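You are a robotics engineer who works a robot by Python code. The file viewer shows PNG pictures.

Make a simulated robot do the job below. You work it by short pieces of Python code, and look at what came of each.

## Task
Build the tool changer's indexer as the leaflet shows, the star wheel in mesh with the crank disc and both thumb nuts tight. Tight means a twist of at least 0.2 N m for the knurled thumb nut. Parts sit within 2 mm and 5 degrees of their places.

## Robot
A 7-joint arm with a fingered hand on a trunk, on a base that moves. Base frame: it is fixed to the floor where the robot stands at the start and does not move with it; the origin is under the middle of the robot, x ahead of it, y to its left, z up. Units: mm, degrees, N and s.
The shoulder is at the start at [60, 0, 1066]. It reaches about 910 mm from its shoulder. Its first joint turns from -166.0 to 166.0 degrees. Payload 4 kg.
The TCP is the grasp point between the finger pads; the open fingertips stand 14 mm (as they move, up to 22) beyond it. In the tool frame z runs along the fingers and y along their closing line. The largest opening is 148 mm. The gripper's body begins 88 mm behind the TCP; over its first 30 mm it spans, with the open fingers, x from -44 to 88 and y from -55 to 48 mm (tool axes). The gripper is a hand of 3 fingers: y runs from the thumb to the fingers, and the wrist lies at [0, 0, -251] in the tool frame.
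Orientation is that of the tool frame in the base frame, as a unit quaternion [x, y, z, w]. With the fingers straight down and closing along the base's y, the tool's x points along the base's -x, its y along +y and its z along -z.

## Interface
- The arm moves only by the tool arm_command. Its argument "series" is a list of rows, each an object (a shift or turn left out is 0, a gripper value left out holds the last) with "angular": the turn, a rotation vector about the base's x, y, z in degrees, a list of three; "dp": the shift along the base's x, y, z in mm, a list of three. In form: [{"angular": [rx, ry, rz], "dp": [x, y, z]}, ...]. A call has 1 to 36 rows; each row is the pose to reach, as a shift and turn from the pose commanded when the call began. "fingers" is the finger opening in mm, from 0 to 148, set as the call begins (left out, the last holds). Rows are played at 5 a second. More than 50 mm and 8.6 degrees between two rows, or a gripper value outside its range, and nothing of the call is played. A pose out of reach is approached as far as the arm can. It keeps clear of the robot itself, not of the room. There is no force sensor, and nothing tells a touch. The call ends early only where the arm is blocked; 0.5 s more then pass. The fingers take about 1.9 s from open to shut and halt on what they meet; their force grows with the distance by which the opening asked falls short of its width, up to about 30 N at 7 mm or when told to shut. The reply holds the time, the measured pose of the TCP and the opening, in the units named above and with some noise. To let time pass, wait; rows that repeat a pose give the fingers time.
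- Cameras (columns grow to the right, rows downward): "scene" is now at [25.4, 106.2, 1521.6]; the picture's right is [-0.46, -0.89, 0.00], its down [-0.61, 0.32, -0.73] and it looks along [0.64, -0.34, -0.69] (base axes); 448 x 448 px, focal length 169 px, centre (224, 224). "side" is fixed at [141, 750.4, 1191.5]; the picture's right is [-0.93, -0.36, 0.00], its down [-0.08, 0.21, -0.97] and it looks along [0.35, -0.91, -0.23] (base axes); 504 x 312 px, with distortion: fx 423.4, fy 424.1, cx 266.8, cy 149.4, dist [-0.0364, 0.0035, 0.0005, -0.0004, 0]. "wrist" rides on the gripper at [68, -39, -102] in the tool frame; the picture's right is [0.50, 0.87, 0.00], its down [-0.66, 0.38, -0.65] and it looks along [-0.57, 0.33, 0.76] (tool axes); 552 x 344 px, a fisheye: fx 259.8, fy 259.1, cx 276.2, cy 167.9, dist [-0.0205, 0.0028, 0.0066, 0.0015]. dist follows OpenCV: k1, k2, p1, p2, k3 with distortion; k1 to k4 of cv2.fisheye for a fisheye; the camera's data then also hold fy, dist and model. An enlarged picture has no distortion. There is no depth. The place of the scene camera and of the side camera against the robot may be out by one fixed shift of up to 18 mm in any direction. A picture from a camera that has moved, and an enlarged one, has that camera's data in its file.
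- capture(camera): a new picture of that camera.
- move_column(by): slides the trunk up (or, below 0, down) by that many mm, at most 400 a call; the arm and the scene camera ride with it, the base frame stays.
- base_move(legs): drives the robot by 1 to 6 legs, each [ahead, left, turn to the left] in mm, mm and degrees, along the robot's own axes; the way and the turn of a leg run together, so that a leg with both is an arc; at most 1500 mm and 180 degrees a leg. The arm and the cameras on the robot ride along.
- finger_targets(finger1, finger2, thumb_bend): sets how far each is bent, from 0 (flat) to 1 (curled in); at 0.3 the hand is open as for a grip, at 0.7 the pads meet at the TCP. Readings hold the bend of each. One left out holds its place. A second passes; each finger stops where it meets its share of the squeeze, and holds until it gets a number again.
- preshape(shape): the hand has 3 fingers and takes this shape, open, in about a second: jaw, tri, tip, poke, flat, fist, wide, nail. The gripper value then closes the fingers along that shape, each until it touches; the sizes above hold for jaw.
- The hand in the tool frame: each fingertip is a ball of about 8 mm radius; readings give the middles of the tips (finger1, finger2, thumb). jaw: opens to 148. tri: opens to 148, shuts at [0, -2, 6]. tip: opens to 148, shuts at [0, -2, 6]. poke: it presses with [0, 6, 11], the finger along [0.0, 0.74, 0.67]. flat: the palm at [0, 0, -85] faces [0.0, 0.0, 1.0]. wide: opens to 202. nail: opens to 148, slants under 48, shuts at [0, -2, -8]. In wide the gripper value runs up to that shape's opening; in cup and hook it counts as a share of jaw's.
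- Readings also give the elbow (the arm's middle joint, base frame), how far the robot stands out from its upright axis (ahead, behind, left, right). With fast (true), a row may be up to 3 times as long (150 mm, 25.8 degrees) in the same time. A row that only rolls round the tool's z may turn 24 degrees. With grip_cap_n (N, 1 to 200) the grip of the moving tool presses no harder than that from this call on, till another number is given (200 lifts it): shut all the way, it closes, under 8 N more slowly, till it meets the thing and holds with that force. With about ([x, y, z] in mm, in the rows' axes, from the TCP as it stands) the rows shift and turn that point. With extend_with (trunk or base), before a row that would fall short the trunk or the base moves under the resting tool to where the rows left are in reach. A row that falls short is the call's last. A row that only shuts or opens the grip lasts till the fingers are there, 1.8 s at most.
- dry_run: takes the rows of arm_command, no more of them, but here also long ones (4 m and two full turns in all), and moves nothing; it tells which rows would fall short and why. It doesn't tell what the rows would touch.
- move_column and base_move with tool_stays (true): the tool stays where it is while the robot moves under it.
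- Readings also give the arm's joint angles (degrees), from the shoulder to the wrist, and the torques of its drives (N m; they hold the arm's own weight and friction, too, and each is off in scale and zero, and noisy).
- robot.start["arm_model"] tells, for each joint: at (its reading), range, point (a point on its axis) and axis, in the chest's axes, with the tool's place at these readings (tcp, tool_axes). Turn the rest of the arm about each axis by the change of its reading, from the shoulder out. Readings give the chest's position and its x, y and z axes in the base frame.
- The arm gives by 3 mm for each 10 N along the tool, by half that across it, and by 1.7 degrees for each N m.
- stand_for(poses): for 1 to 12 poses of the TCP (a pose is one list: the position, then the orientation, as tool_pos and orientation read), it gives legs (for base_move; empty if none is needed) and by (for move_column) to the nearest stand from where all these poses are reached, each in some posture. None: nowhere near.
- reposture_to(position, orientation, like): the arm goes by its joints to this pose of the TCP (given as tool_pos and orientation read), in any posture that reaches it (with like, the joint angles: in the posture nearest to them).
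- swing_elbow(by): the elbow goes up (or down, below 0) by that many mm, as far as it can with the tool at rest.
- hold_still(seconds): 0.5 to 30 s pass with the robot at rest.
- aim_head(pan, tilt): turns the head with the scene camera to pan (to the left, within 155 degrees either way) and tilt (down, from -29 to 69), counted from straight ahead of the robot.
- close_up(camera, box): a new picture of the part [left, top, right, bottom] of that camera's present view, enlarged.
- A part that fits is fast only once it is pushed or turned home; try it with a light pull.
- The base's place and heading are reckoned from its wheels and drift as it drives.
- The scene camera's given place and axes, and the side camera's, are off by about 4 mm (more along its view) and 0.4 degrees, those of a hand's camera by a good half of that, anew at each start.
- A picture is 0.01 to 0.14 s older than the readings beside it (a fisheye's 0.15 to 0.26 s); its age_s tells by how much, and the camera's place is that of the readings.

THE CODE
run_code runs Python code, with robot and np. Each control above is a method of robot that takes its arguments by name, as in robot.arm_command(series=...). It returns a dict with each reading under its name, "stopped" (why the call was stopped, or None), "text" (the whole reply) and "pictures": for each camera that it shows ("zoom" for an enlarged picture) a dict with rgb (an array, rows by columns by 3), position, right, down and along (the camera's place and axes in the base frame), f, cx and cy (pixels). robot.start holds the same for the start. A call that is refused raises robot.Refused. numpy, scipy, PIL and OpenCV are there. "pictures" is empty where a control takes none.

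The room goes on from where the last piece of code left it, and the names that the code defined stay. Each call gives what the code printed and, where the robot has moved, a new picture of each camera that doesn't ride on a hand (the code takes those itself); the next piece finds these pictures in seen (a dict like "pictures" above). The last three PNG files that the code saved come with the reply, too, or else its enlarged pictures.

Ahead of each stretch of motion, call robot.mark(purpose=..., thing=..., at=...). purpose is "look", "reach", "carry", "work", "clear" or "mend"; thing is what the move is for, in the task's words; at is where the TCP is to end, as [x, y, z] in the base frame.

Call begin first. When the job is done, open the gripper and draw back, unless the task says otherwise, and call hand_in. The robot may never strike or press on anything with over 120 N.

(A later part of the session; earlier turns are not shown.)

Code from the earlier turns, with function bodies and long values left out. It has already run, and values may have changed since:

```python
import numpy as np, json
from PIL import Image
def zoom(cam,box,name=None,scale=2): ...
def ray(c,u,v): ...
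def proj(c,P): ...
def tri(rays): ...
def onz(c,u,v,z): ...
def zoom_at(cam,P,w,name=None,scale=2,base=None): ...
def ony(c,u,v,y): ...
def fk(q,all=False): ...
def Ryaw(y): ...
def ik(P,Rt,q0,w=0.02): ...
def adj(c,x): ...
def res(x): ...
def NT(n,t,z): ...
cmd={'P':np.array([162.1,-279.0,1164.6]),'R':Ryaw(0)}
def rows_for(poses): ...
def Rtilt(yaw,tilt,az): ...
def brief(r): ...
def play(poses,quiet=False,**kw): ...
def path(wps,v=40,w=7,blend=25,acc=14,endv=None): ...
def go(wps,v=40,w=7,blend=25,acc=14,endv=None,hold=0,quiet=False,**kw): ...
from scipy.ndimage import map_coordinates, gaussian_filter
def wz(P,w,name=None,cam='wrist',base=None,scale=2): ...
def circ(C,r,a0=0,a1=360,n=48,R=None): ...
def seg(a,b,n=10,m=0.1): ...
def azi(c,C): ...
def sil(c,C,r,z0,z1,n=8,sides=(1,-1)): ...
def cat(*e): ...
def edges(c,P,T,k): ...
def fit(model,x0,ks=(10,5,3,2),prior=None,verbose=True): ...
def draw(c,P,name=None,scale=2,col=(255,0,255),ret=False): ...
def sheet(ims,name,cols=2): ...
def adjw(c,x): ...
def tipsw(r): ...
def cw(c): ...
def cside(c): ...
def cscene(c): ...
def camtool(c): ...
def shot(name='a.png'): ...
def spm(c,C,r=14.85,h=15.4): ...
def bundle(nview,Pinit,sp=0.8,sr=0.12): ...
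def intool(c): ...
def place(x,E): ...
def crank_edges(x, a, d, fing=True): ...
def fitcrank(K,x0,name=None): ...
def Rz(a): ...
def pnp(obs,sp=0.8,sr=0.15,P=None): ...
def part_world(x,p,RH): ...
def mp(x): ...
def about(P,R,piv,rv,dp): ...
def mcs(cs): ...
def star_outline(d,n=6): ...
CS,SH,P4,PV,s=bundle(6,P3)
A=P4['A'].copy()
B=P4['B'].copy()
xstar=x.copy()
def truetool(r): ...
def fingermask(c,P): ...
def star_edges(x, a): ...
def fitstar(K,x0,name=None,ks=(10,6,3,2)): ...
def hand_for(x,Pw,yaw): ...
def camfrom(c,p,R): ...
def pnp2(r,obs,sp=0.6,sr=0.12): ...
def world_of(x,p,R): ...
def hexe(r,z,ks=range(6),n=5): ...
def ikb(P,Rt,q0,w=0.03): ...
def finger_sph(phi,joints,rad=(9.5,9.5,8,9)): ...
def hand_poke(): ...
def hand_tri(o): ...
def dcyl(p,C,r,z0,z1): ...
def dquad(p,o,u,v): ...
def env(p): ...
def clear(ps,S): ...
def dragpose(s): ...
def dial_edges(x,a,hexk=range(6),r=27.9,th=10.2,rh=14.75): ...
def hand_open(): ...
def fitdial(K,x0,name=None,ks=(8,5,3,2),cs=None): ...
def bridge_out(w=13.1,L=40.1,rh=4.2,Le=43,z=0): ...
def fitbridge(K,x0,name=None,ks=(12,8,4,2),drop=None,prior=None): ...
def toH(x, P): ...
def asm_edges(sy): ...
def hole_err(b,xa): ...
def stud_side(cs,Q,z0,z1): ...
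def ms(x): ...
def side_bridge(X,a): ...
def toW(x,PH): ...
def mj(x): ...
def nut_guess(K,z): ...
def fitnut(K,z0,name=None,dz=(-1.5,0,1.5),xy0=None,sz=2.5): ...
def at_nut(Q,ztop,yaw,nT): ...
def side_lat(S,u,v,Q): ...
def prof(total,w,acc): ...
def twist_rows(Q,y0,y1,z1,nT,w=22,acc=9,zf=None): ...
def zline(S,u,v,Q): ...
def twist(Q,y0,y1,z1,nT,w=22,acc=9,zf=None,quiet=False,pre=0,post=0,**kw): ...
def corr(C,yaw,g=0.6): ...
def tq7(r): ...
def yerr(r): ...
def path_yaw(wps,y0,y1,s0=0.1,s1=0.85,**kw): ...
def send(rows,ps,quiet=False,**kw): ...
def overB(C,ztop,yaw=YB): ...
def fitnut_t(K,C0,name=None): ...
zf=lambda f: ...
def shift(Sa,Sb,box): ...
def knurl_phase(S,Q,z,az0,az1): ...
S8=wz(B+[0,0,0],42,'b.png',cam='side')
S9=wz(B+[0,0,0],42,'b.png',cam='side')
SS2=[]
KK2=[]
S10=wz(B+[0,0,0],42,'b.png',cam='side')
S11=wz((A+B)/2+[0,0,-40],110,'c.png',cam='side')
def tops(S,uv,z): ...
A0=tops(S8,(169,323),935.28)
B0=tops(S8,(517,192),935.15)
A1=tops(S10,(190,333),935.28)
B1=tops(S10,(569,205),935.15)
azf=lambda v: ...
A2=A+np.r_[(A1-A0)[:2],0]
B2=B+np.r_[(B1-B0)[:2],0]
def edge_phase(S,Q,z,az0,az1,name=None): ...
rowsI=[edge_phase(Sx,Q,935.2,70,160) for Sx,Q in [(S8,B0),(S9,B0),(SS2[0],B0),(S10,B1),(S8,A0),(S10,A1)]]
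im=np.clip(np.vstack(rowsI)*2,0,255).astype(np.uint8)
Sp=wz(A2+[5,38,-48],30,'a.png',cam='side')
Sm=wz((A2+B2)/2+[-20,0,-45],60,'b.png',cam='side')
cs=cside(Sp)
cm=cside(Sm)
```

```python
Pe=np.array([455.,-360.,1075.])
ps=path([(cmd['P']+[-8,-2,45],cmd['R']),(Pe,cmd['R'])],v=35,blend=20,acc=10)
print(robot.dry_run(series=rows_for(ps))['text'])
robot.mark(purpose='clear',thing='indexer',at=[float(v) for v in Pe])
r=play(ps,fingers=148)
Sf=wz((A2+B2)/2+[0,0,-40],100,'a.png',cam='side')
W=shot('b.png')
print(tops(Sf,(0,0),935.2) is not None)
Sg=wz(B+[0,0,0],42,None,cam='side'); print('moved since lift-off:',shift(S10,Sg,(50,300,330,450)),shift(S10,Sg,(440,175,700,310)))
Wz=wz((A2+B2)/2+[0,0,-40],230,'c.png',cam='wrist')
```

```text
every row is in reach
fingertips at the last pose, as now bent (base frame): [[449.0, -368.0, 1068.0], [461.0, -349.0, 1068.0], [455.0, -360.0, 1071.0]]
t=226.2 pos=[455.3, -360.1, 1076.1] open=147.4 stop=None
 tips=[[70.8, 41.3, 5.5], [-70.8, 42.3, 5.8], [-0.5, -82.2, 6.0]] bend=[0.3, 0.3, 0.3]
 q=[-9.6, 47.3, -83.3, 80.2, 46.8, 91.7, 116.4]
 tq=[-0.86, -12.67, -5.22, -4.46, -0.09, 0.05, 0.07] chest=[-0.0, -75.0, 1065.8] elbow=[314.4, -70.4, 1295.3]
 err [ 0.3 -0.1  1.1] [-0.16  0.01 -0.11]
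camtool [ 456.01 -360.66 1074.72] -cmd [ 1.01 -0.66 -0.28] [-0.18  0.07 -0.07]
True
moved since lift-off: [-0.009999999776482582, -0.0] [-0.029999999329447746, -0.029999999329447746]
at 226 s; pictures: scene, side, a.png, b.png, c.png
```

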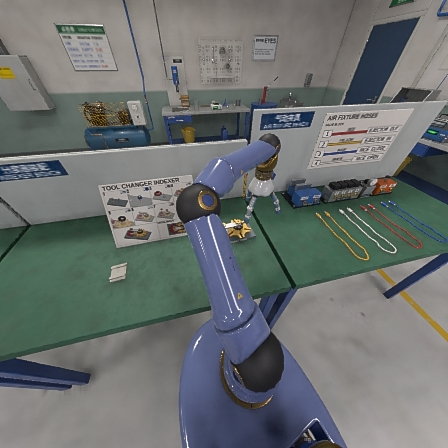

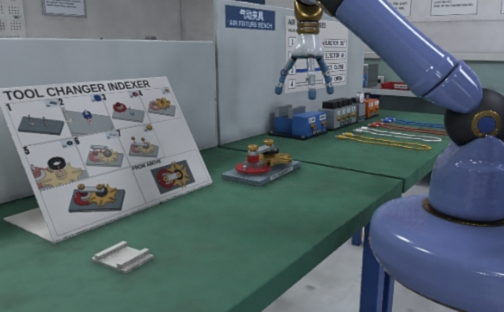

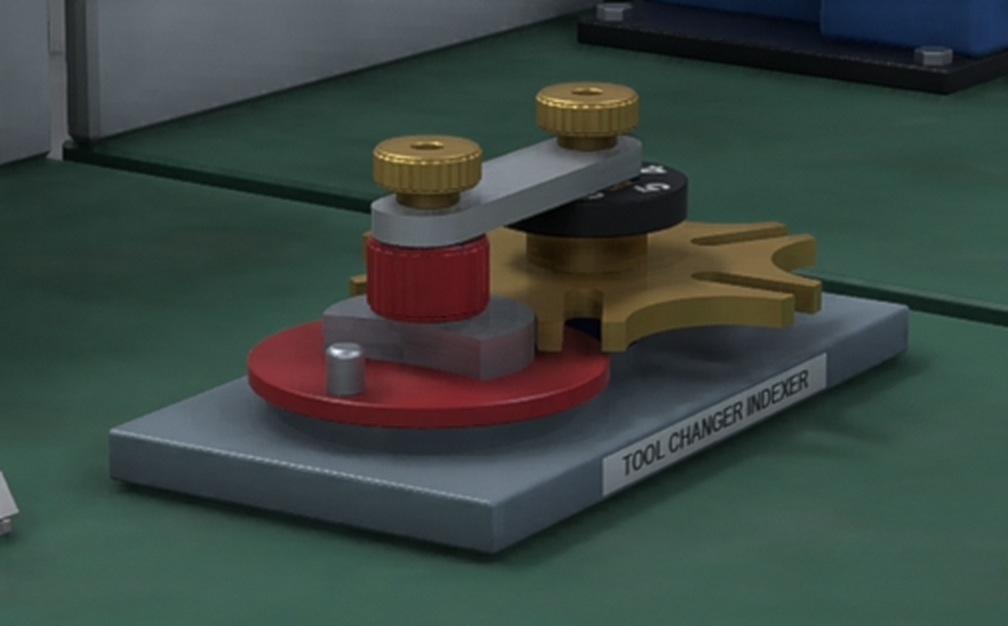

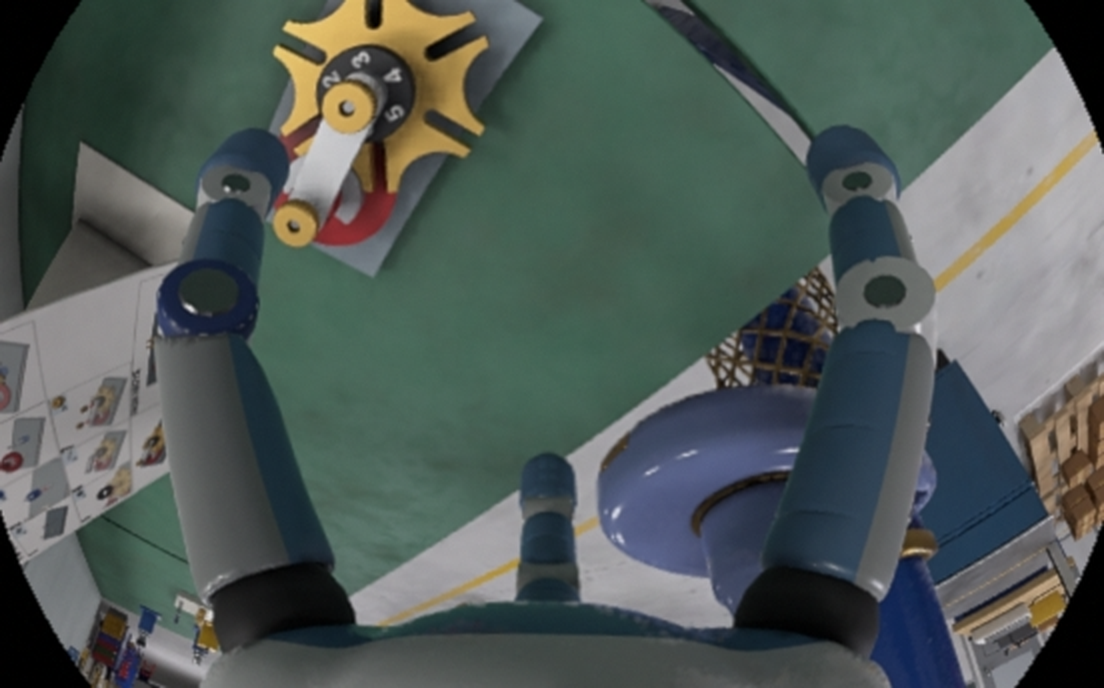

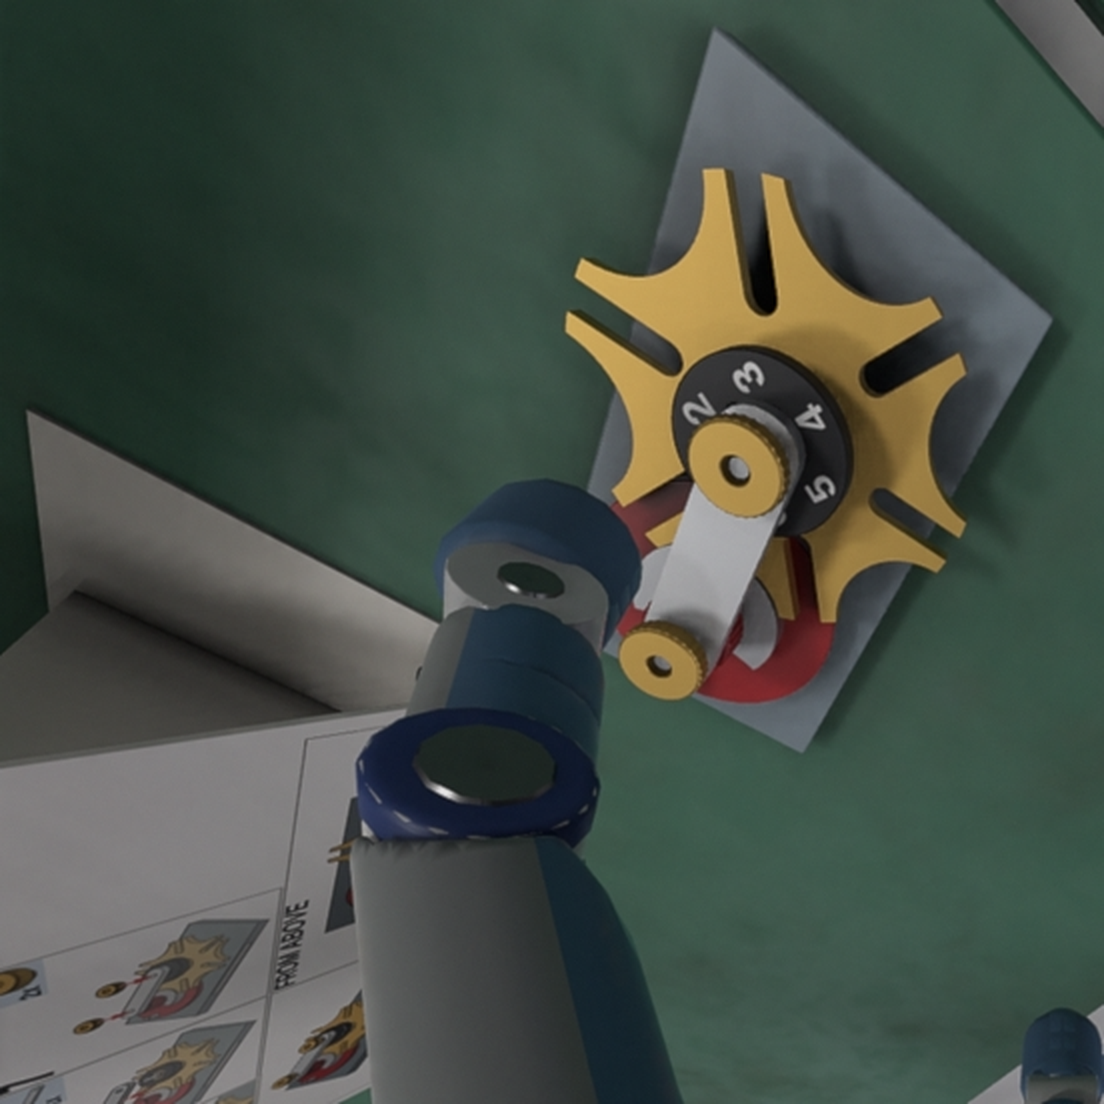

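```python
c=cw(Wz)
pt=lambda u,v,z:onz(c,u/2,v/2,z)
An,Bn=pt(659,664,935.2),pt(736,469,935.2); ax=azf(An-Bn); print(An,Bn,round(ax,1))
slots=[((726,168),(762,173)),((933,297),(961,353)),((966,531),(944,566)),((575,276),(568,311))]
M=[]
for a,b in slots:
    m=(pt(*a,888.7)+pt(*b,888.7))/2; M.append(m); print(round(np.linalg.norm((m-Bn)[:2]),1),round((azf(m-Bn)-ax)%60,1))
print('opposite slots:',round((azf(M[2]-M[3])-ax)%60,1))
```

```text
[ 570.43 -259.03  935.2 ] [ 555.21 -337.48  935.2 ] 79.0
69.0 30.3
69.5 32.7
69.9 31.0
68.8 30.6
opposite slots: 30.8
at 226 s; pictures: none, as the robot has not moved
```

Request:
hand_in()

```text
Handed in.
```

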